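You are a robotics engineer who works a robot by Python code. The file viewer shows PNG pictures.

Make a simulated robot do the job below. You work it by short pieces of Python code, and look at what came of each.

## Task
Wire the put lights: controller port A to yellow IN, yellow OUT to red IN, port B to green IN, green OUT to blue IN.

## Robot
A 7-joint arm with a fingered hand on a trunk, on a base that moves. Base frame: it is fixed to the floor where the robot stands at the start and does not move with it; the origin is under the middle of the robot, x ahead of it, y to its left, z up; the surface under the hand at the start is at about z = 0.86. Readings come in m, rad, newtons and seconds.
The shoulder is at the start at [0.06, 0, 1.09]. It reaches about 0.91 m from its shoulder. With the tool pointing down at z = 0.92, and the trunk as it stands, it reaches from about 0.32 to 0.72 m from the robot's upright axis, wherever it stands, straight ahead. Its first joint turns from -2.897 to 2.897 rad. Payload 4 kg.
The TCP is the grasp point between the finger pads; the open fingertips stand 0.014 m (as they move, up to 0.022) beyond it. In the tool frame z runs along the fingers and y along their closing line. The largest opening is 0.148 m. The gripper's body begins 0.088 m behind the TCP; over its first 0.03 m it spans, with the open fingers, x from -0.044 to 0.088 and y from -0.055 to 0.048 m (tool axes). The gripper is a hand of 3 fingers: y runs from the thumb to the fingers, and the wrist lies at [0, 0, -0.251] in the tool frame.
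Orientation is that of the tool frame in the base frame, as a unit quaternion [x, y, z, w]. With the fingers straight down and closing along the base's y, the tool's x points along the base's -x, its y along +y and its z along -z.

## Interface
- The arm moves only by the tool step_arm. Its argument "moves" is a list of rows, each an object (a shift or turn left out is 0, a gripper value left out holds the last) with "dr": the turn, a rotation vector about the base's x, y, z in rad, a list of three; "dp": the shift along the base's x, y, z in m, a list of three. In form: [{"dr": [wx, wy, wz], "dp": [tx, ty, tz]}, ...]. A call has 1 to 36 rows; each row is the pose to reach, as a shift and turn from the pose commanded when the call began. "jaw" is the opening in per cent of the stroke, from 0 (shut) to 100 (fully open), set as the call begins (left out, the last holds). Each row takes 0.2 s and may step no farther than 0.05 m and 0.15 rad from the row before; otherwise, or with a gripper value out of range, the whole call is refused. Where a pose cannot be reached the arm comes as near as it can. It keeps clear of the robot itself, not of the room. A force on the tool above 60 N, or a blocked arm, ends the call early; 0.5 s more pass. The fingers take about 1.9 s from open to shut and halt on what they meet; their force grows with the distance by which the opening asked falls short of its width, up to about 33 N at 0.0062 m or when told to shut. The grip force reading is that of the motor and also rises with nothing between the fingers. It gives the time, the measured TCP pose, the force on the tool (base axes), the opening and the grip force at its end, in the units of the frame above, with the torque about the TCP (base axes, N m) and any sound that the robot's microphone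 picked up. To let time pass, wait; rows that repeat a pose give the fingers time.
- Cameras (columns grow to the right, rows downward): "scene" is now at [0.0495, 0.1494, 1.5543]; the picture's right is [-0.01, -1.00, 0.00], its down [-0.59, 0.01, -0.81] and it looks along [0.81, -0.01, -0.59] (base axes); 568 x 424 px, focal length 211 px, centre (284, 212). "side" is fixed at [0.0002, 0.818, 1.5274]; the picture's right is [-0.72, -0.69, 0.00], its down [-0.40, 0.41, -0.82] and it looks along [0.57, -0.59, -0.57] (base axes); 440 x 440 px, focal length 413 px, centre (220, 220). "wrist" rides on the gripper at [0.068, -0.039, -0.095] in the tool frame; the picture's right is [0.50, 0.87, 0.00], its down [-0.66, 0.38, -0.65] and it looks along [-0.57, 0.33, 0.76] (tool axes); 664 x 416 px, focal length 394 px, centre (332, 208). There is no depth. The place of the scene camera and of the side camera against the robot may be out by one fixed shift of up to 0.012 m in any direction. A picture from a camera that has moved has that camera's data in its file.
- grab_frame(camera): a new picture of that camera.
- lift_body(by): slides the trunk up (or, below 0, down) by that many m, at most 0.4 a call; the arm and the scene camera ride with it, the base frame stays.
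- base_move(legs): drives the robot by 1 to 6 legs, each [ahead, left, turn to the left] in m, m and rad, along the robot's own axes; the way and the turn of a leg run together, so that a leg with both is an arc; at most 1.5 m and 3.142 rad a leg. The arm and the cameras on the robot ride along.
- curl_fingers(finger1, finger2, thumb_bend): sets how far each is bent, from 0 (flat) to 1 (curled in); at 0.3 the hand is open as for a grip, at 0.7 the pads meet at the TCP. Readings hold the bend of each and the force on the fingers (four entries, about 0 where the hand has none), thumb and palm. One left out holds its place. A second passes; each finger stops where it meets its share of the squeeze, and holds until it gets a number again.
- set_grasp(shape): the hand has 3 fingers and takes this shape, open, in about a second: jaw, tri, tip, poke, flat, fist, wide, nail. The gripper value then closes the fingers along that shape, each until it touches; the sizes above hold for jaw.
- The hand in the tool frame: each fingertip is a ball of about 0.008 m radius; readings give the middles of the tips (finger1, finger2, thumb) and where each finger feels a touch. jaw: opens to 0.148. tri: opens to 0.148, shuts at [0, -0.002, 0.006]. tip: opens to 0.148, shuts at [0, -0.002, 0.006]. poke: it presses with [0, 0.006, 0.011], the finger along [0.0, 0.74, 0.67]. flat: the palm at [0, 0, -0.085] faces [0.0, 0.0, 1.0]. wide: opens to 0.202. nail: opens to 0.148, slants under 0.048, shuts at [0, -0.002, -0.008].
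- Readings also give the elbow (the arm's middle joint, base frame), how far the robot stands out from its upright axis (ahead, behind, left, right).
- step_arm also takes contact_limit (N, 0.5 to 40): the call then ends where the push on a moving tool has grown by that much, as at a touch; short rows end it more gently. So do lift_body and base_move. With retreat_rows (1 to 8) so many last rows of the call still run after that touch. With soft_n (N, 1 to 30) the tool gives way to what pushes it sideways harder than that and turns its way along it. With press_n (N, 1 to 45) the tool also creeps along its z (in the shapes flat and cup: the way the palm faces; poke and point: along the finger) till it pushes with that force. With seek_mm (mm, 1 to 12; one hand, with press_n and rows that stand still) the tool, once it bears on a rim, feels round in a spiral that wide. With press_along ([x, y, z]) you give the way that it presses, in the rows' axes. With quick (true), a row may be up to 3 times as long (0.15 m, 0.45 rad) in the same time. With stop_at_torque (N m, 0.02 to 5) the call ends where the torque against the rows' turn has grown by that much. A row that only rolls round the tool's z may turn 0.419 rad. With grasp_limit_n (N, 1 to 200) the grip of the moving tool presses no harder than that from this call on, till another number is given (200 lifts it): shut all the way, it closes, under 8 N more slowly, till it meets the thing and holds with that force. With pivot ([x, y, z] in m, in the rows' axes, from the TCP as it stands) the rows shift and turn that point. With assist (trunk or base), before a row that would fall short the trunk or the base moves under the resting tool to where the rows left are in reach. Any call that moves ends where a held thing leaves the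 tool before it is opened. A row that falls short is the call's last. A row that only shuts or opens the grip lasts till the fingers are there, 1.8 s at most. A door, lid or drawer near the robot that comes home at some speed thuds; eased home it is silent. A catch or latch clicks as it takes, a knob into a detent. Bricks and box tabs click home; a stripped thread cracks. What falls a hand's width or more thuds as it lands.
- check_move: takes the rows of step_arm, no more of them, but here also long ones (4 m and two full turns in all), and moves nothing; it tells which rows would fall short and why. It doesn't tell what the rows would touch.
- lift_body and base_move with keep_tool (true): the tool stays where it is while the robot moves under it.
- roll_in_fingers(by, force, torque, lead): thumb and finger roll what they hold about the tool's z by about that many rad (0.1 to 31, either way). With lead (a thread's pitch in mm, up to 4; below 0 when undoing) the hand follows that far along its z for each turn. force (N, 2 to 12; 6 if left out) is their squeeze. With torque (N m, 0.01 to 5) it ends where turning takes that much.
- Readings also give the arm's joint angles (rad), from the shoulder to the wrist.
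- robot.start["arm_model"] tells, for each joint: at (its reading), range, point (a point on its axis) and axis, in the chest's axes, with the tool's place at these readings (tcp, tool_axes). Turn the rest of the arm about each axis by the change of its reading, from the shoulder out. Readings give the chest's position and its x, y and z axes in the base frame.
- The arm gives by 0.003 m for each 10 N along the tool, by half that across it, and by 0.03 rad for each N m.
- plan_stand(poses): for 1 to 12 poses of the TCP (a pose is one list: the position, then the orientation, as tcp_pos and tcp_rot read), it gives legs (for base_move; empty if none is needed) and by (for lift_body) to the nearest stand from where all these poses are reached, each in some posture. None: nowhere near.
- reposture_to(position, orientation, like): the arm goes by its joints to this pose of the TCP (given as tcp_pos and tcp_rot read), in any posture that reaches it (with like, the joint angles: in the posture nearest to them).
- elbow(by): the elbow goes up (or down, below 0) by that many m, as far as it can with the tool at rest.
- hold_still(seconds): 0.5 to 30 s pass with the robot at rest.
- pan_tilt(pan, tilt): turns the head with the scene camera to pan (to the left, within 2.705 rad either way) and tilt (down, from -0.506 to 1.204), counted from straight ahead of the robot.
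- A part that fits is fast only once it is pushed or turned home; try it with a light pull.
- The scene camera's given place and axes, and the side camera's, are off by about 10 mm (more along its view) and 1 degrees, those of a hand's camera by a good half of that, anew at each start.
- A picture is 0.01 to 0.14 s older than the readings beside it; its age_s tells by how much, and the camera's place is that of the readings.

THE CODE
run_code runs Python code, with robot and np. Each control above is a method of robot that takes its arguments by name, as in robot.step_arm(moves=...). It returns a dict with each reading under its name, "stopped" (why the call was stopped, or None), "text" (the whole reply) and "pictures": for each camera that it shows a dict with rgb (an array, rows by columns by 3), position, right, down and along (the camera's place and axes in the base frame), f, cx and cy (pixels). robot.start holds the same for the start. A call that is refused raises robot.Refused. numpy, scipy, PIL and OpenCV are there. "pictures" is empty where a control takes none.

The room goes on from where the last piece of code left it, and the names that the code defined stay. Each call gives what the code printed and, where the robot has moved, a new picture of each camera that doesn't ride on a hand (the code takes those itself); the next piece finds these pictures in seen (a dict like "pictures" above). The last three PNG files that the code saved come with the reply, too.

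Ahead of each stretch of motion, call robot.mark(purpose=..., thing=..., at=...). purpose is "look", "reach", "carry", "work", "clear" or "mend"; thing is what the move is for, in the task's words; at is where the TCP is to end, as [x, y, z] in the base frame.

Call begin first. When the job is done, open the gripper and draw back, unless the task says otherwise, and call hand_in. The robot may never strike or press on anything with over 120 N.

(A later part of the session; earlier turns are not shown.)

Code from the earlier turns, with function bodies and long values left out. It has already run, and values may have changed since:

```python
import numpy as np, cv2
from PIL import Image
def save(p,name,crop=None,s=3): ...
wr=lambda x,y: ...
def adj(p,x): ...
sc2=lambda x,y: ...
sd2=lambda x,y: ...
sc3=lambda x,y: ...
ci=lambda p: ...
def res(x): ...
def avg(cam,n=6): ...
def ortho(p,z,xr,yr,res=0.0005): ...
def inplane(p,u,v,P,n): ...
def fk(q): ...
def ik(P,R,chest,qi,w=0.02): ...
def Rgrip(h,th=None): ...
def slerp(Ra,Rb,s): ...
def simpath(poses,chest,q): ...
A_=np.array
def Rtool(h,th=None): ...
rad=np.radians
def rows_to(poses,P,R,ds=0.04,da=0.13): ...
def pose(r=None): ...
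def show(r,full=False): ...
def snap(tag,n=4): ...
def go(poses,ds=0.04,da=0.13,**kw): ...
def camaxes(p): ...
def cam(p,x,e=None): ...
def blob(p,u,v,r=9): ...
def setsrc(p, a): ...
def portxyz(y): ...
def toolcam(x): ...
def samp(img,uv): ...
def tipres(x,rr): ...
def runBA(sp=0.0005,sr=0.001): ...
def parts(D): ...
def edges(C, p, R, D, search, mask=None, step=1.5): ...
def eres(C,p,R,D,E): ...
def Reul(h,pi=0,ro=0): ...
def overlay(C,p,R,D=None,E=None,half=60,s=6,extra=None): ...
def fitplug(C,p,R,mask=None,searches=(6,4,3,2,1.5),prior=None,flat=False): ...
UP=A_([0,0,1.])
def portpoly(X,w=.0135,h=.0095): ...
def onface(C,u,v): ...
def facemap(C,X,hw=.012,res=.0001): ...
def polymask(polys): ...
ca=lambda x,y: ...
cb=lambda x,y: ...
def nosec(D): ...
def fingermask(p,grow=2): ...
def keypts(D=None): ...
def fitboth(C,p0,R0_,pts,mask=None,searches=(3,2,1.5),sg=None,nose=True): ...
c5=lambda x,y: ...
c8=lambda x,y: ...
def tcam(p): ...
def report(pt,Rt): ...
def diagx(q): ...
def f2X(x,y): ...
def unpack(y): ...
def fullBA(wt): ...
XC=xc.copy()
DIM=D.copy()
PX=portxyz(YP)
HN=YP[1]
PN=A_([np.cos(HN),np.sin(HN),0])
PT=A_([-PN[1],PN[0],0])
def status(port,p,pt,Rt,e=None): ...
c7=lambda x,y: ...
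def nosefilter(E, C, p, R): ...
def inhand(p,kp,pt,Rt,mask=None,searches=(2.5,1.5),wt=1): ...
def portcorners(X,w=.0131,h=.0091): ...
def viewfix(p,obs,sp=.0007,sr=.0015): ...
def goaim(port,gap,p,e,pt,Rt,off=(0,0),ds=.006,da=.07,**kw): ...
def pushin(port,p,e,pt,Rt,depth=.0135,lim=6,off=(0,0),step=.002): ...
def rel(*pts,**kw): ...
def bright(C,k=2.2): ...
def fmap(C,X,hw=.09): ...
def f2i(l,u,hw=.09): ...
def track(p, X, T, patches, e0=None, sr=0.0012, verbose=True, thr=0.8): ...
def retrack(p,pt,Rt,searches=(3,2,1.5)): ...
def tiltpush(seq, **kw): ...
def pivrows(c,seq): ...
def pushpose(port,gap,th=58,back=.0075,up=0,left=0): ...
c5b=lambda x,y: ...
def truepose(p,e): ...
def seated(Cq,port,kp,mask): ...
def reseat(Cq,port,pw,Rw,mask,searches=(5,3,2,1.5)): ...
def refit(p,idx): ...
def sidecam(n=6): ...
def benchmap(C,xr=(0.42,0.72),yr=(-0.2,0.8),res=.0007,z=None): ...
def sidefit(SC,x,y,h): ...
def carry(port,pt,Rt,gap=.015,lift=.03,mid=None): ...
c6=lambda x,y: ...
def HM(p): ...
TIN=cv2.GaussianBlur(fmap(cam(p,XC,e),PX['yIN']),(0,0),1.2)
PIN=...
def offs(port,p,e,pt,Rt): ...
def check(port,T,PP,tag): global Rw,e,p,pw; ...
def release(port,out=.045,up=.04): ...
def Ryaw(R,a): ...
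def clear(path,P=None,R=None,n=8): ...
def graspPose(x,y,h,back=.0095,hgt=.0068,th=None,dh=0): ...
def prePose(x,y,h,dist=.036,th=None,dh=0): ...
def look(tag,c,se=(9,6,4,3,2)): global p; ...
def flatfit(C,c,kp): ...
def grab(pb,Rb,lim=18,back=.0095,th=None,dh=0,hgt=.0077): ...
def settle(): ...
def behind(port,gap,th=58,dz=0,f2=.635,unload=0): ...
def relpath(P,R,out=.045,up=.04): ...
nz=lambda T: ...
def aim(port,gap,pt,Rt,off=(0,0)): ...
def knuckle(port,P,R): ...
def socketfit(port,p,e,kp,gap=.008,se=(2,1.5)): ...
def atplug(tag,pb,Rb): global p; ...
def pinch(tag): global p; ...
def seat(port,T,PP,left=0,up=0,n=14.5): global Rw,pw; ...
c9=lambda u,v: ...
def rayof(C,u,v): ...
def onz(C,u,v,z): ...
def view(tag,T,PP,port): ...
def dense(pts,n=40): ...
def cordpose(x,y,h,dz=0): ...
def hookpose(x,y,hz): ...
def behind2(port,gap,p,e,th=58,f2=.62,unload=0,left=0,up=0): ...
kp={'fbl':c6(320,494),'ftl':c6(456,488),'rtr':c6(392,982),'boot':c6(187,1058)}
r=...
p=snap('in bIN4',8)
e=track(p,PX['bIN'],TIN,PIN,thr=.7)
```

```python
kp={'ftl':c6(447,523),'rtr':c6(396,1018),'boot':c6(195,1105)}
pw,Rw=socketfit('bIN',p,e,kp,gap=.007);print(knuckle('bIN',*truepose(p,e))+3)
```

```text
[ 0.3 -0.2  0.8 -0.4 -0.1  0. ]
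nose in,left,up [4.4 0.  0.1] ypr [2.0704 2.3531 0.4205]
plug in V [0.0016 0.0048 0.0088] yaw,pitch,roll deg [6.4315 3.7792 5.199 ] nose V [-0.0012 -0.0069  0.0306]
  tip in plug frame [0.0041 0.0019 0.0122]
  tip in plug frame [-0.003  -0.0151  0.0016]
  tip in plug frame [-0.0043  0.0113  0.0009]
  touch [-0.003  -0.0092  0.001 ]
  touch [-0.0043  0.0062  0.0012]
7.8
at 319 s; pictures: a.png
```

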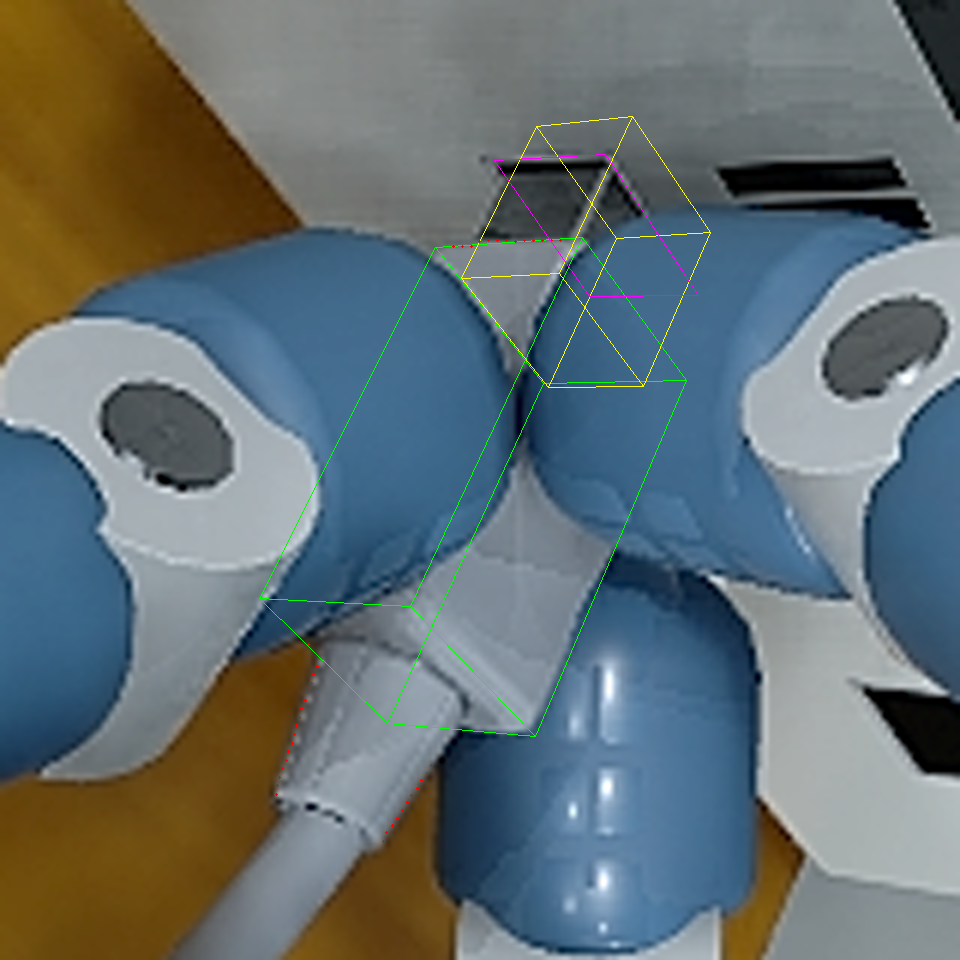

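```python
r=tiltpush([(.3,.6,-.7,0),(1.1,1,-1.2,0),(2,1,-1.2,0)],contact_limit=3);print(r['fingertips'])
print(settle());p=snap('in bIN5',8);save(bright(p,1.3),'b.png',(255,70,415,265),6)
e=track(p,PX['bIN'],TIN,PIN,thr=.7)
print(knuckle('bIN',*truepose(p,e))+3)
```

```text
{'stopped': None, 'clock': 319.9, 'tcp_pos': [0.6828, -0.0839, 0.9511], 'wrist_force': [-4.7, -0.6, -0.4], 'wrist_torque': [-0.03, 0.04, -0.05], 'bend': [0.7, 0.65, 0.66], 'finger forces': [0.7, 6.2, 0.1, 0.1, 5.9, 0.0], 'joint angles': [0.939, 0.279, 0.724, 1.597, 0.223, 0.318, 0.485]}
{'touch': [[0.0024, 0.0002, 0.0094], [-0.0097, 0.0074, 0.007], [-0.0028, -0.0049, 0.0034]], "joints allow a turn about the tool's z of": [2.967, -4.538]}
[[0.0068, 0.0042, 0.0065], [-0.0134, 0.0108, 0.0068], [-0.0004, -0.0087, 0.0018]]
5
track [0.64, 0.4, -0.01, 1.0, 0.12, 0.45, 0.41, -0.04] e [-0.0001 -0.0016  0.0012  0.0001 -0.     -0.    ] res [0.1 0.1]
4.3
at 320 s; pictures: scene, side, b.png
```

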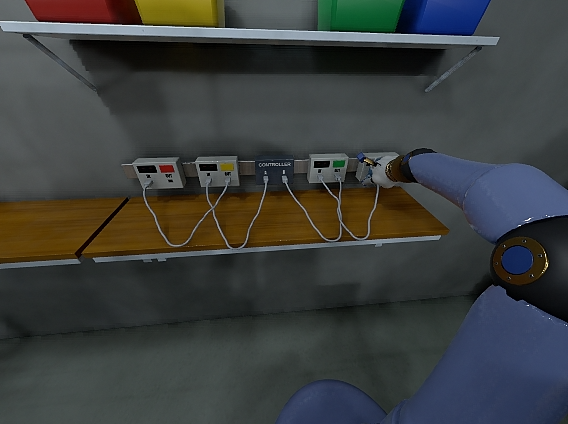

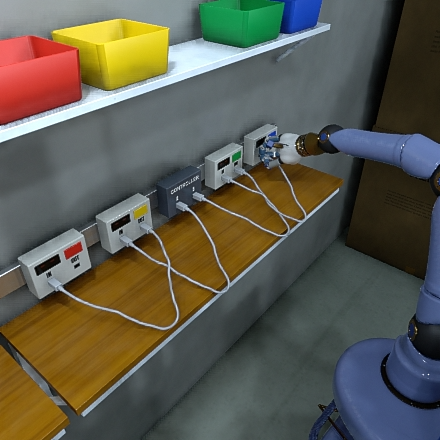

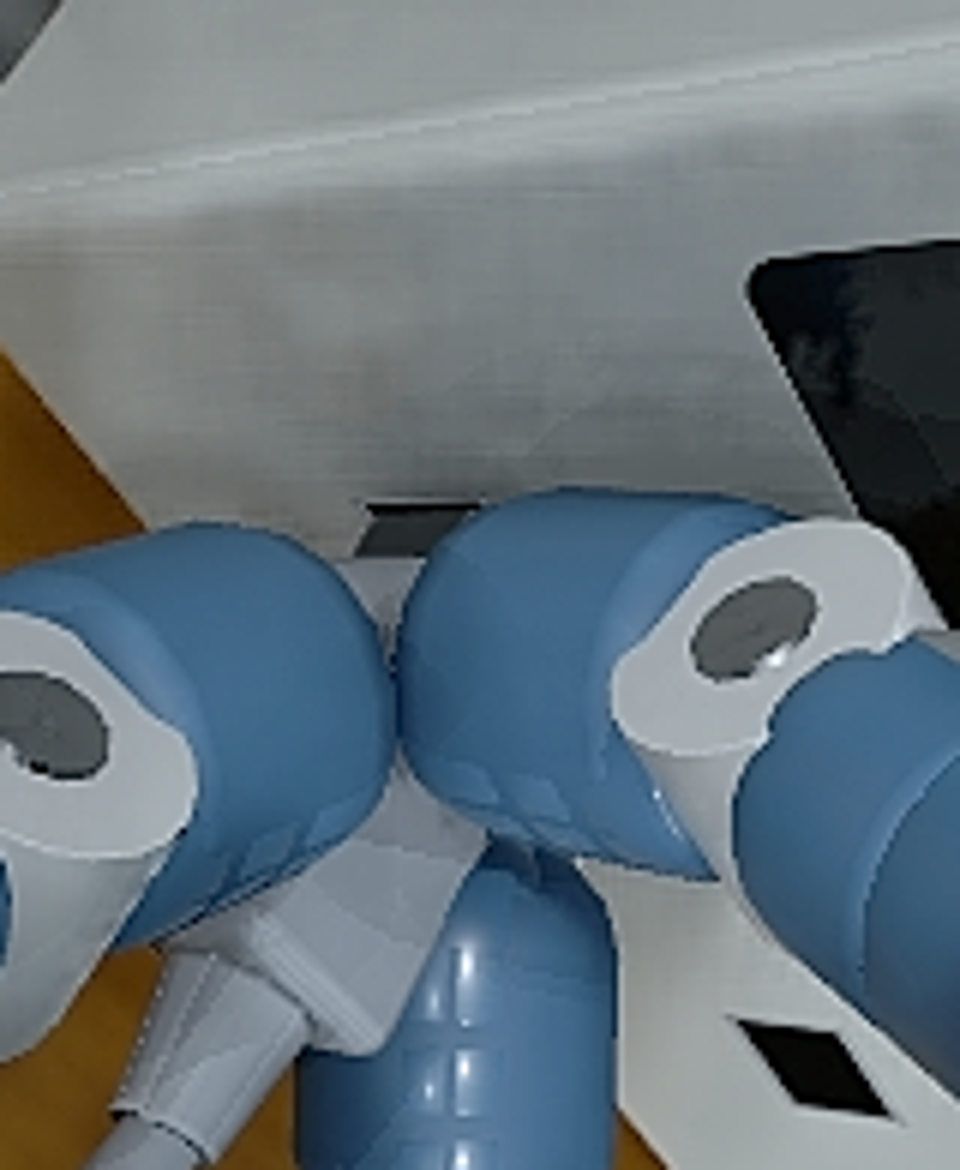

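```python
kp={'rtr':c6(374,1056),'boot':c6(158,1132)}
pw,Rw=socketfit('bIN',p,e,kp,gap=.005)
Pt_,Rt_=truepose(p,e);Pp,Rp=pushpose('bIN',.005,th=58,left=.0005)
tips=A_([[13.2,6.9,6.5],[-21,13,6.5],[-.3,-17.5,6.0]])/1e3
ok=True
for s in np.linspace(0,1,6):
    Pq=Pt_+(Pp-Pt_)*s;Rq=slerp(Rt_,Rp,s);print(np.round(A_([Rw.T@(Pq+Rq@t-pw) for t in tips])*1e3,1).tolist(),knuckle('bIN',Pq,Rq)+3)
```

```text
[ 0.7 -0.1  1.   0.5]
nose in,left,up [ 5.6  0.1 -0.1] ypr [-0.5604  0.5398  0.9106]
plug in V [0.0022 0.0057 0.0066] yaw,pitch,roll deg [3.8097 2.2141 5.734 ] nose V [ 0.0005 -0.0066  0.0281]
  tip in plug frame [0.0068 0.0027 0.0117]
  tip in plug frame [-0.001  -0.0138  0.0008]
  tip in plug frame [-0.0031  0.01    0.0023]
  touch [0.0065 0.0033 0.0051]
  touch [ 0.0002 -0.009   0.0015]
  touch [-0.0021  0.0054  0.0018]
[[10.2, 3.9, 17.6], [-4.4, -19.7, -3.3], [-1.1, 17.0, -4.3]] 4.3
[[6.3, 3.3, 17.5], [-8.1, -20.2, -3.7], [-5.4, 16.6, -4.1]] 8.1
[[2.3, 2.7, 17.3], [-11.9, -20.6, -4.1], [-9.7, 16.2, -3.9]] 12.0
[[-1.6, 2.1, 17.2], [-15.6, -21.1, -4.5], [-14.0, 15.7, -3.8]] 15.8
[[-5.6, 1.5, 17.1], [-19.4, -21.5, -4.9], [-18.3, 15.3, -3.6]] 19.6
[[-9.5, 0.9, 16.9], [-23.2, -21.9, -5.4], [-22.6, 14.9, -3.4]] 23.3
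at 320 s; pictures: a.png
```

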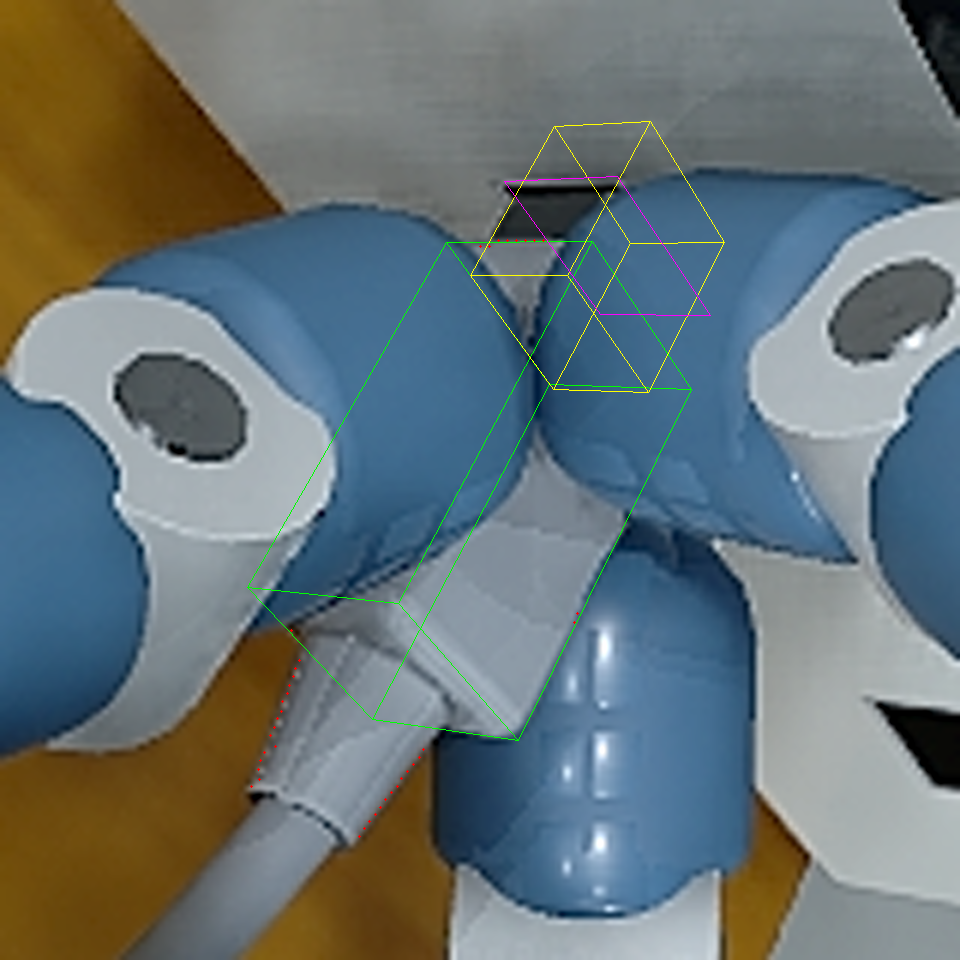

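```python
r=behind2('bIN',.0055,p,e,th=58,f2=.62,unload=2.8,left=.0005,up=.0005)
pw,Rw=PX['bIN']-PN*(.0055+DIM[0]/2),Reul(HN)
check('bIN',TIN,PIN,'behind bIN')
```

```text
{'stopped': None, 'clock': 320.6, 'tcp_pos': [0.6817, -0.0852, 0.9514], 'wrist_force': [0.3, -0.5, 0.5], 'wrist_torque': [-0.03, 0.0, -0.01], 'bend': [0.7, 0.65, 0.66], 'finger forces': [0.4, 6.2, 0.0, 0.1, 5.2, 0.0], 'joint angles': [0.948, 0.274, 0.733, 1.604, 0.232, 0.316, 0.478]}
{'touch': [[0.0024, -0.0001, 0.0103], [-0.0104, 0.0075, 0.0067], [-0.0024, -0.0054, 0.0031]], "joints allow a turn about the tool's z of": [2.967, -4.538]}
{'stopped': None, 'clock': 321.8, 'tcp_pos': [0.6813, -0.0845, 0.9517], 'wrist_force': [0.1, 0.4, 0.1], 'wrist_torque': [-0.02, -0.01, -0.02], 'bend': [0.66, 0.62, 0.64], 'finger forces': [0.0, 0.0, 0.0, 0.0, 0.0, 0.1], 'joint angles': [0.949, 0.276, 0.735, 1.604, 0.234, 0.318, 0.475]}
{'mean force': [0.04, -0.12, 0.28]}
[[0.0135, 0.0073, 0.0062], [-0.019, 0.0125, 0.0062], [0.0001, -0.0163, 0.0059]]
{'stopped': None, 'clock': 322.8, 'tcp_pos': [0.6599, -0.0889, 0.9519], 'wrist_force': [-0.4, -0.4, 0.7], 'wrist_torque': [0.03, 0.02, 0.02], 'bend': [0.66, 0.62, 0.65], 'finger forces': [0.0, 0.0, 0.0, 0.0, 0.0, 0.1], 'joint angles': [1.159, 0.3, 0.904, 1.593, 0.394, 0.454, 0.293]}
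{"joints allow a turn about the tool's z of": [2.967, -4.363]}
track [0.87, 0.94, 0.99, 1.0, 0.96, 1.0, 0.92, 0.97] e [ 0.0011 -0.0013 -0.0006  0.0004  0.0005  0.0001] res [-0.7  1.4 -0.8 -1.1  0.8  0.1  1.   0.7 -0.3 -0.1 -0.2 -0.5  0.1 -0.7 -0.1  0.5]
nose in,left,up [6.  0.1 0.3] body gap 5.0 [-1.4558 -0.7205 -1.0097] 0.19666367786715666
plug in V [-0.0001 -0.0073  0.0252] yaw,pitch,roll deg [-1.7525 -0.7601 -1.0129] nose V [ 0.0006 -0.0207  0.046 ]
  tip in plug frame [-0.0116 -0.0004  0.017 ]
  tip in plug frame [-0.0248 -0.0211 -0.0048]
  tip in plug frame [-0.0246  0.014  -0.003 ]
at 323 s; pictures: scene, side, a.png
```

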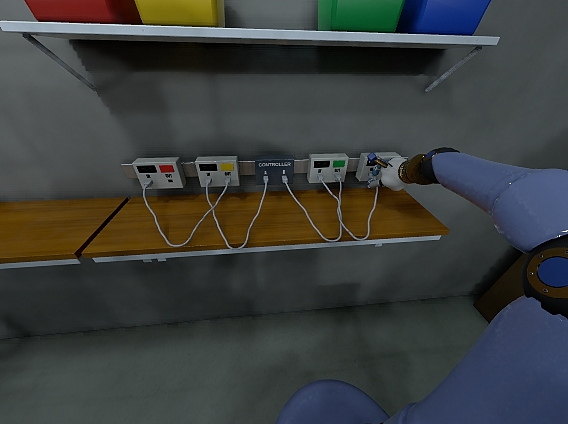

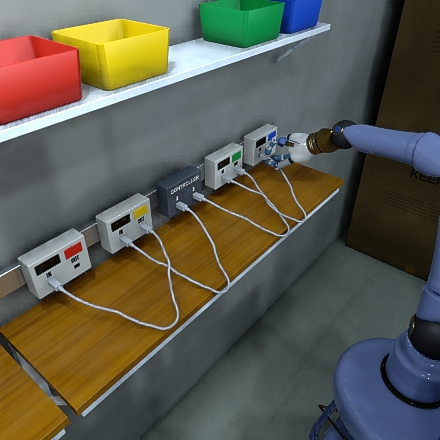

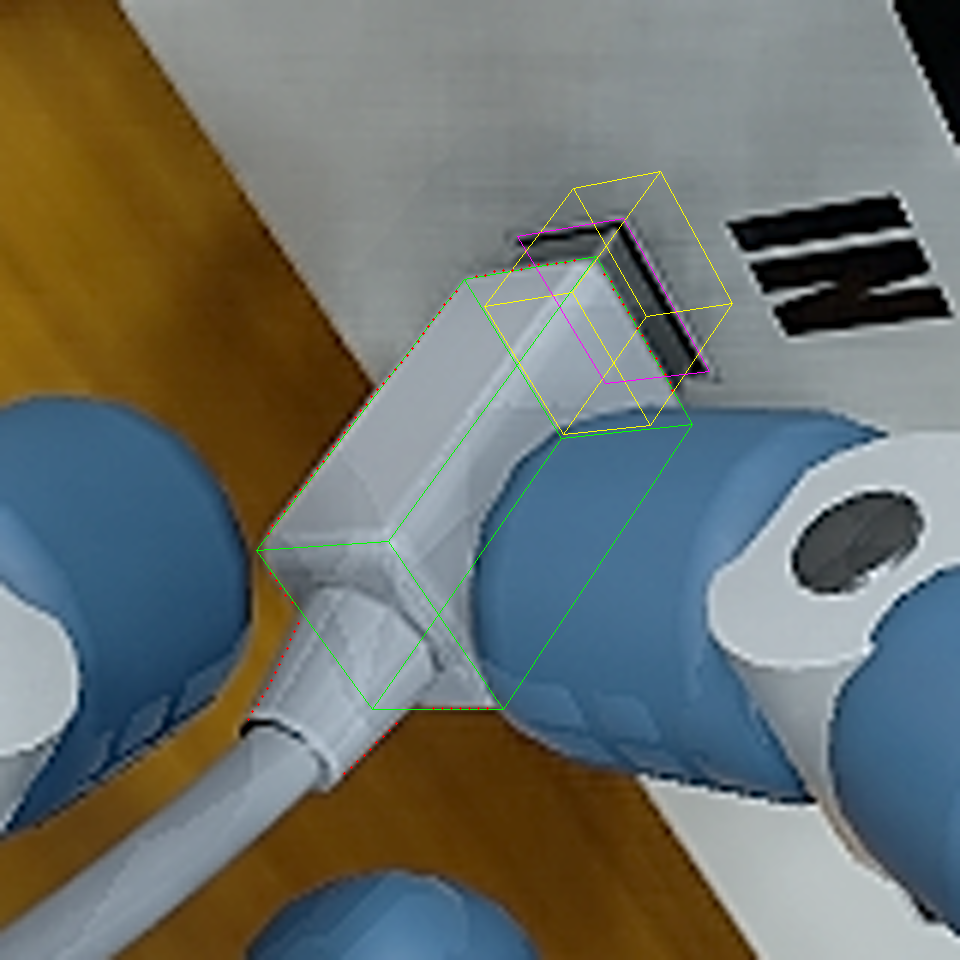

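```python
r=seat('bIN',TIN,PIN,left=-2.1,up=0,n=15.5)
```

```text
{'stopped': None, 'clock': 324.2, 'tcp_pos': [0.6601, -0.0891, 0.9519], 'wrist_force': [-0.3, -0.3, -0.4], 'wrist_torque': [-0.02, -0.01, -0.01], 'bend': [0.66, 0.67, 0.68], 'finger forces': [0.1, 0.4, 0.0, 0.1, 0.5, 0.0], 'joint angles': [1.159, 0.3, 0.904, 1.593, 0.393, 0.454, 0.293]}
{'mean force': [-0.18, 0.25, -0.24], 'touch': [None, [-0.0066, -0.0001, 0.0081], [-0.0038, -0.0059, 0.007]]}
[[0.0135, 0.0073, 0.0062], [-0.0111, 0.0061, 0.0048], [-0.0003, -0.0117, 0.0063]]
{'stopped': None, 'clock': 325.9, 'tcp_pos': [0.6696, -0.0918, 0.951], 'wrist_force': [-11.3, -1.1, 0.4], 'wrist_torque': [-0.05, 0.05, -0.02], 'bend': [0.66, 0.67, 0.68], 'finger forces': [0.0, 8.4, 0.0, 0.1, 6.7, 0.1], 'joint angles': [1.091, 0.325, 0.853, 1.55, 0.342, 0.463, 0.34]}
{'touch': [None, [-0.0068, 0.0052, 0.01], [-0.0001, -0.0057, 0.0086]], "joints allow a turn about the tool's z of": [2.967, -4.363], 'heard': 'snap'}
[[0.0135, 0.0073, 0.0062], [-0.0098, 0.0082, 0.006], [0.0002, -0.0096, 0.0047]] [None, [-0.0068, 0.0052, 0.01], [-0.0001, -0.0057, 0.0086]] snap
track [0.32, 0.01, 0.96, 1.0, 0.34, 0.99, 0.4, 0.96] e [ 0.0013 -0.0004  0.0008  0.0004 -0.0001 -0.0002] res [ 0.1 -0.2  0.3 -0.3 -0.4 -0.4  0.1  0.9]
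nose in,left,up [12.2 -1.7 -0.1] body gap -1.2 [ 3.36   -5.6857 -3.9006] 0.406650881120703
plug in V [ 0.0008 -0.003   0.0238] yaw,pitch,roll deg [ 3.1808 -5.8672 -3.663 ] nose V [-0.0005 -0.0182  0.0434]
  tip in plug frame [-0.0063  0.0004  0.0206]
  tip in plug frame [-0.0192 -0.0104  0.0045]
  tip in plug frame [-0.0192  0.01    0.0063]
  touch [-0.0152 -0.0064  0.0032]
  touch [-0.0153  0.0063  0.0051]
knuckle 12.5
at 326 s; pictures: scene, side, a.png
```

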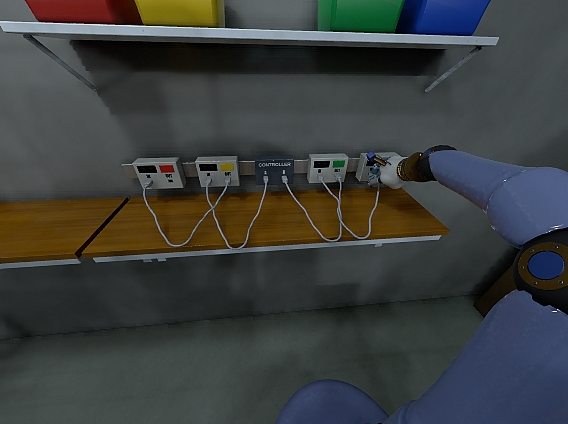

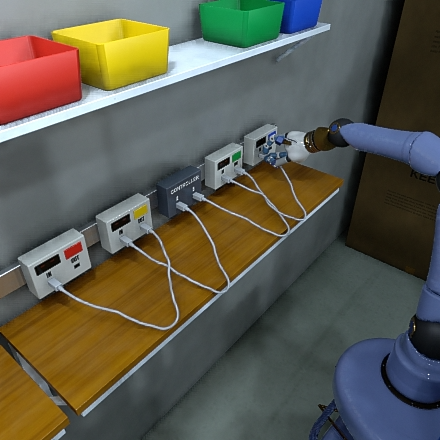

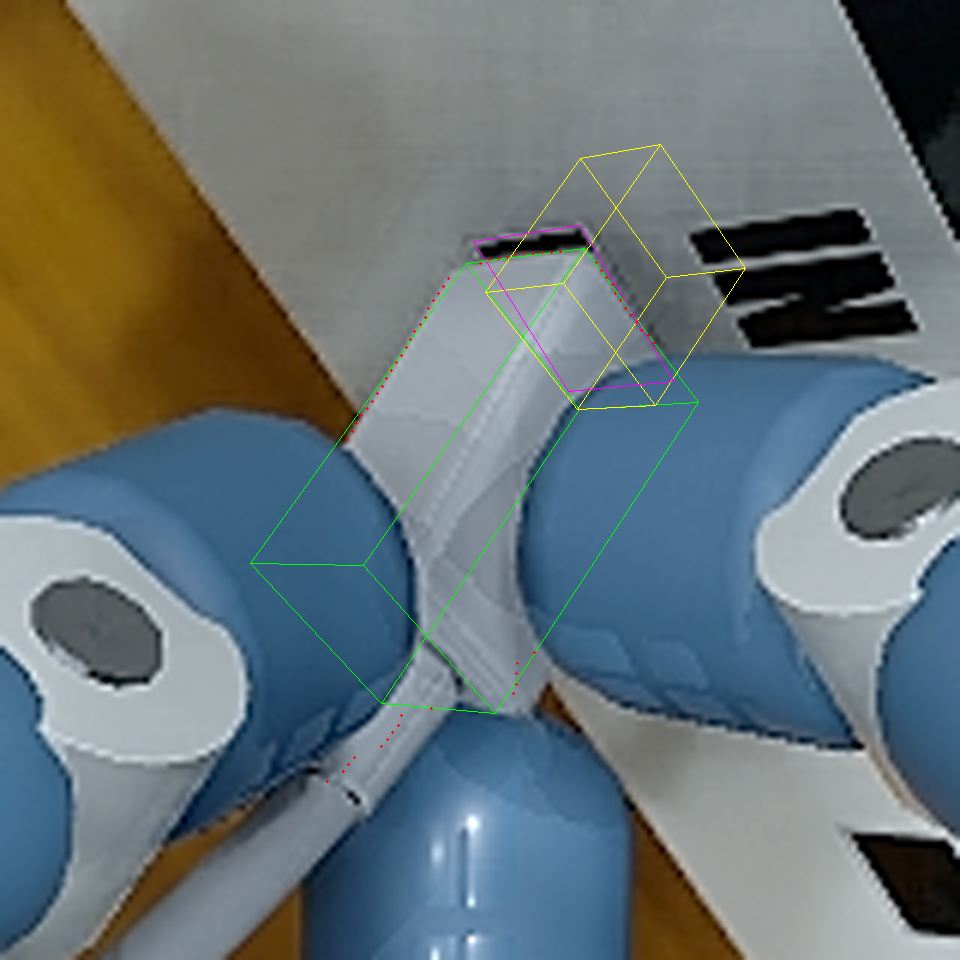

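```python
Cq=cam(p,XC,e)
for yaw,g in((3,.001),(5,.001),(4,.002)):
    R0=Reul(HN+rad(yaw));p0=PX['bIN']+PN*(DIM[3]-g)-R0@keypts()['nose']
    a,b,E=reseat(Cq,'bIN',p0,R0,fingermask(p),(2.5,2,1.5))
Image.fromarray(overlay(bright(Cq,1.4),a,b,E=E,half=80,s=6,extra=[portcorners(PX['bIN'])])).save('a.png')
```

```text
nose in,left,up [10.4 -0.2 -0. ] body gap 0.7 [ 4.4595 -0.1029 -1.1207] 0.18742984250381944
nose in,left,up [10.4 -0.2 -0. ] body gap 0.7 [ 4.4621 -0.1089 -1.1357] 0.18786946962943585
nose in,left,up [10.4 -0.2 -0. ] body gap 0.7 [ 4.4447 -0.0995 -1.1607] 0.18245038353115994
at 326 s; pictures: a.png
```

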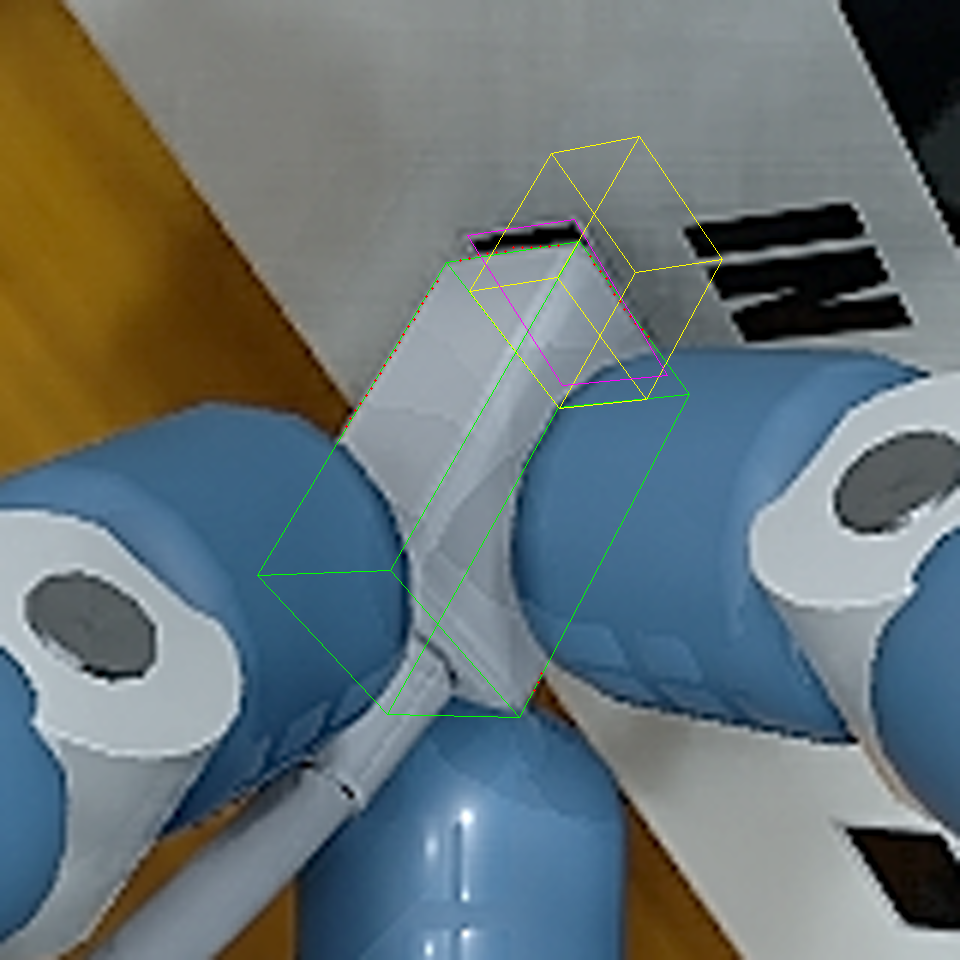

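```python
r=rel((.3,1.4,0),(1,2.8,0),(1.8,2.8,0),contact_limit=7);print(r['fingertips'],r.get('heard'))
pw,Rw=PX['bIN']-PN*(.0004+DIM[0]/2),Reul(HN+rad(.5))
check('bIN',TIN,PIN,'seat bIN2')
```

```text
{'stopped': None, 'clock': 327.0, 'tcp_pos': [0.6718, -0.0892, 0.9517], 'wrist_force': [-14.2, -2.6, 0.7], 'wrist_torque': [-0.03, 0.1, -0.12], 'bend': [0.66, 0.67, 0.68], 'finger forces': [0.1, 10.6, 0.1, 0.0, 7.5, 0.1], 'joint angles': [1.077, 0.323, 0.843, 1.546, 0.335, 0.461, 0.354]}
{'touch': [None, [-0.0066, 0.0067, 0.0096], [-0.0005, -0.0062, 0.008]], "joints allow a turn about the tool's z of": [2.967, -4.363]}
[[0.0135, 0.0073, 0.0062], [-0.0103, 0.0082, 0.0057], [0.0002, -0.0096, 0.0047]] None
track [-0.23, 0.47, 0.78, 1.0, 0.29, 0.87, 0.51, 0.95] e [-0.     -0.0004  0.0008  0.0003 -0.0001 -0.0002] res [ 0.3 -0.4 -0.3  0.4]
nose in,left,up [11.1 -0.2  0.1] body gap -0.0 [ 0.731   0.1255 -0.4087] 0.11515289103379756
plug in V [ 0.0008 -0.0034  0.0208] yaw,pitch,roll deg [ 0.6383 -0.0123 -0.3328] nose V [ 0.0005 -0.0166  0.0418]
  tip in plug frame [-0.0061  0.0012  0.0178]
  tip in plug frame [-0.0173 -0.0113  0.0009]
  tip in plug frame [-0.0178  0.0094  0.0018]
  touch [-0.0127 -0.0082  0.001 ]
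  touch [-0.0145  0.0061  0.0009]
at 327 s; pictures: scene, side, a.png
```

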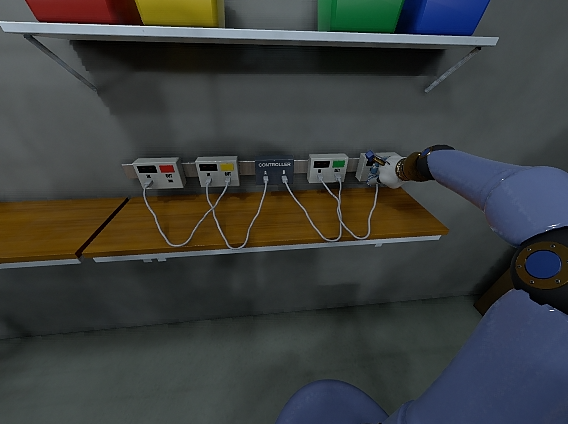

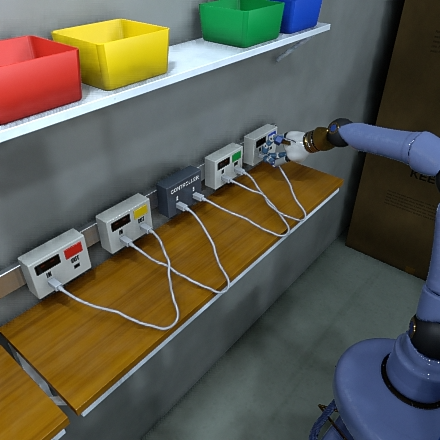

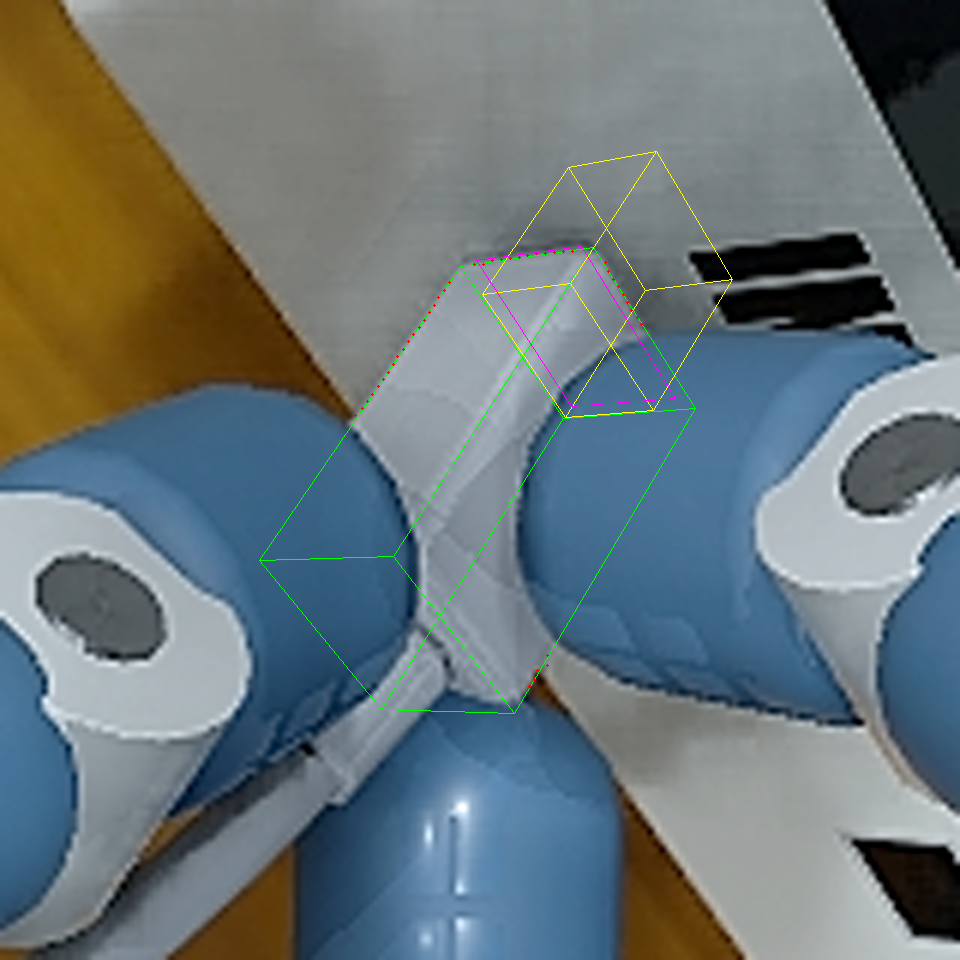

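```python
r=release('bIN',out=.05,up=.045)
p=snap('left bIN',6);save(bright(p,1.3),'b.png',None,2)
e=track(p,PX['bIN'],TIN,PIN[2:])
pw,Rw=PX['bIN']-PN*(.0005+DIM[0]/2),Reul(HN)
Cq=cam(p,XC,e);pw,Rw,E=reseat(Cq,'bIN',pw,Rw,fingermask(p),(2.5,2,1.5))
Image.fromarray(overlay(bright(Cq,1.4),pw,Rw,E=E,half=50,s=9,extra=[portcorners(PX['bIN'])])).save('a.png')
P,R=pose();Pe=A_([.55,-.15,1.06])
print(robot.check_move(moves=rows_to([(Pe,R)],P,R,.015,.1))['text'][:300])
```

```text
{'stopped': None, 'clock': 328.7, 'tcp_pos': [0.6284, -0.09, 0.9969], 'wrist_force': [-0.1, -0.5, -0.5], 'wrist_torque': [0.03, -0.02, 0.05], 'bend': [0.63, 0.63, 0.64], 'finger forces': [0.0, 0.0, 0.0, 0.0, 0.1, 0.0], 'joint angles': [1.292, 0.175, 0.944, 1.574, 0.522, 0.6, 0.237]}
{"joints allow a turn about the tool's z of": [2.793, -4.363]}
track [0.98, 0.99, 0.88, 1.0, 0.98, 0.96] e [-0.0003 -0.0015  0.0005 -0.     -0.0001 -0.0003] res [ 0.3 -0.6  0.   0.2  0.4  1.4 -0.4 -0.3  0.  -0.4 -0.1  0.1]
nose in,left,up [10.9  0.  -0.4] body gap 0.2 [ 0.1103 -0.206  -0.0711] 0.2855779477685805
every row is in reach
fingertips at the last pose, as now bent (base frame): [[0.565, -0.149, 1.074], [0.551, -0.169, 1.049], [0.547, -0.134, 1.048]]
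at 329 s; pictures: scene, side, b.png, a.png
```

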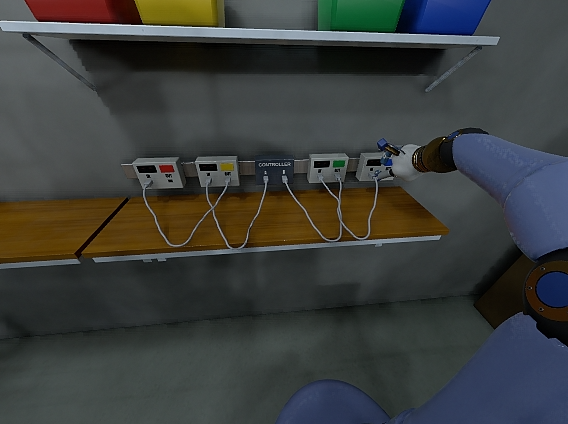

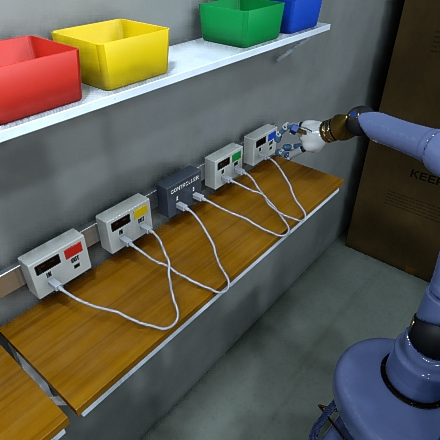

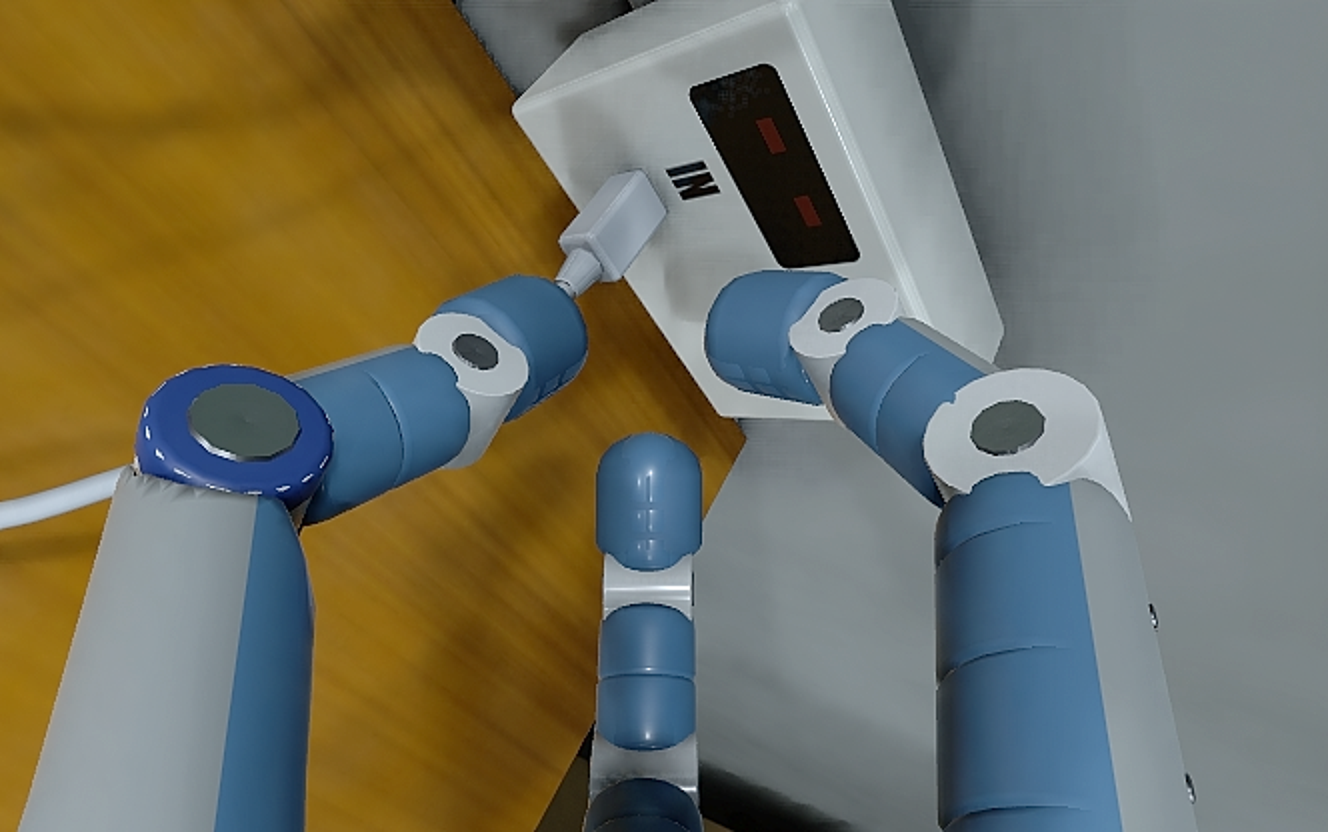

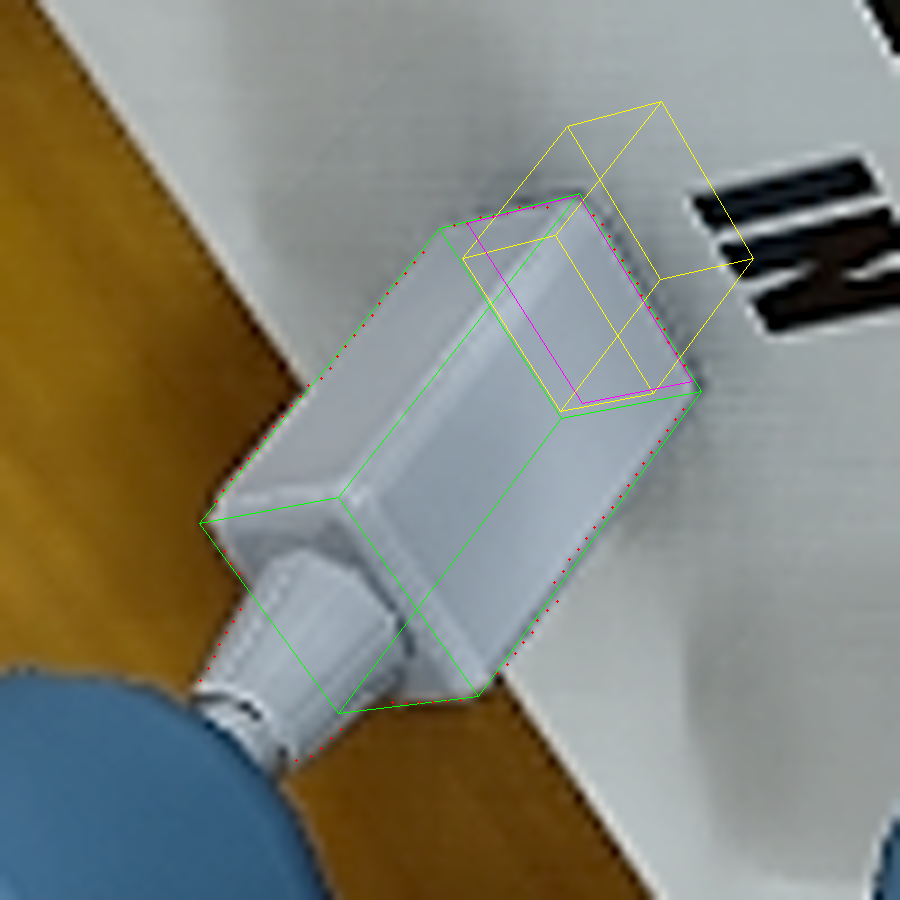

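```python
robot.mark(purpose="clear",thing="put lights and cables",at=Pe.tolist())
r=go([(P-PN*.03+UP*.02-PT*.01,R),(Pe,R)],ds=.016,jaw=100,grasp_limit_n=200);print(r['fingertips'])
SC=sidecam(10);S2=avg('scene',10)
save(SC,'a.png',(10,110,330,350),4)
save(S2,'b.png',(120,145,420,265),5)
p=snap('end',6);save(bright(p,1.3),'c.png',None,2)
```

```text
{'stopped': None, 'clock': 330.8, 'tcp_pos': [0.5497, -0.1519, 1.0599], 'wrist_force': [-0.8, -0.6, -0.1], 'wrist_torque': [0.02, 0.02, -0.03], 'bend': [0.3, 0.3, 0.3], 'finger forces': [0.1, 0.0, 0.1, 0.0, 0.0, 0.1], 'joint angles': [1.534, 0.047, 0.855, 1.473, 0.766, 0.958, 0.038]}
{"joints allow a turn about the tool's z of": [2.967, -4.189]}
[[0.071, 0.0407, 0.0056], [-0.071, 0.0408, 0.0063], [0.0, -0.0821, 0.0062]]
at 331 s; pictures: scene, side, a.png, b.png, c.png
```

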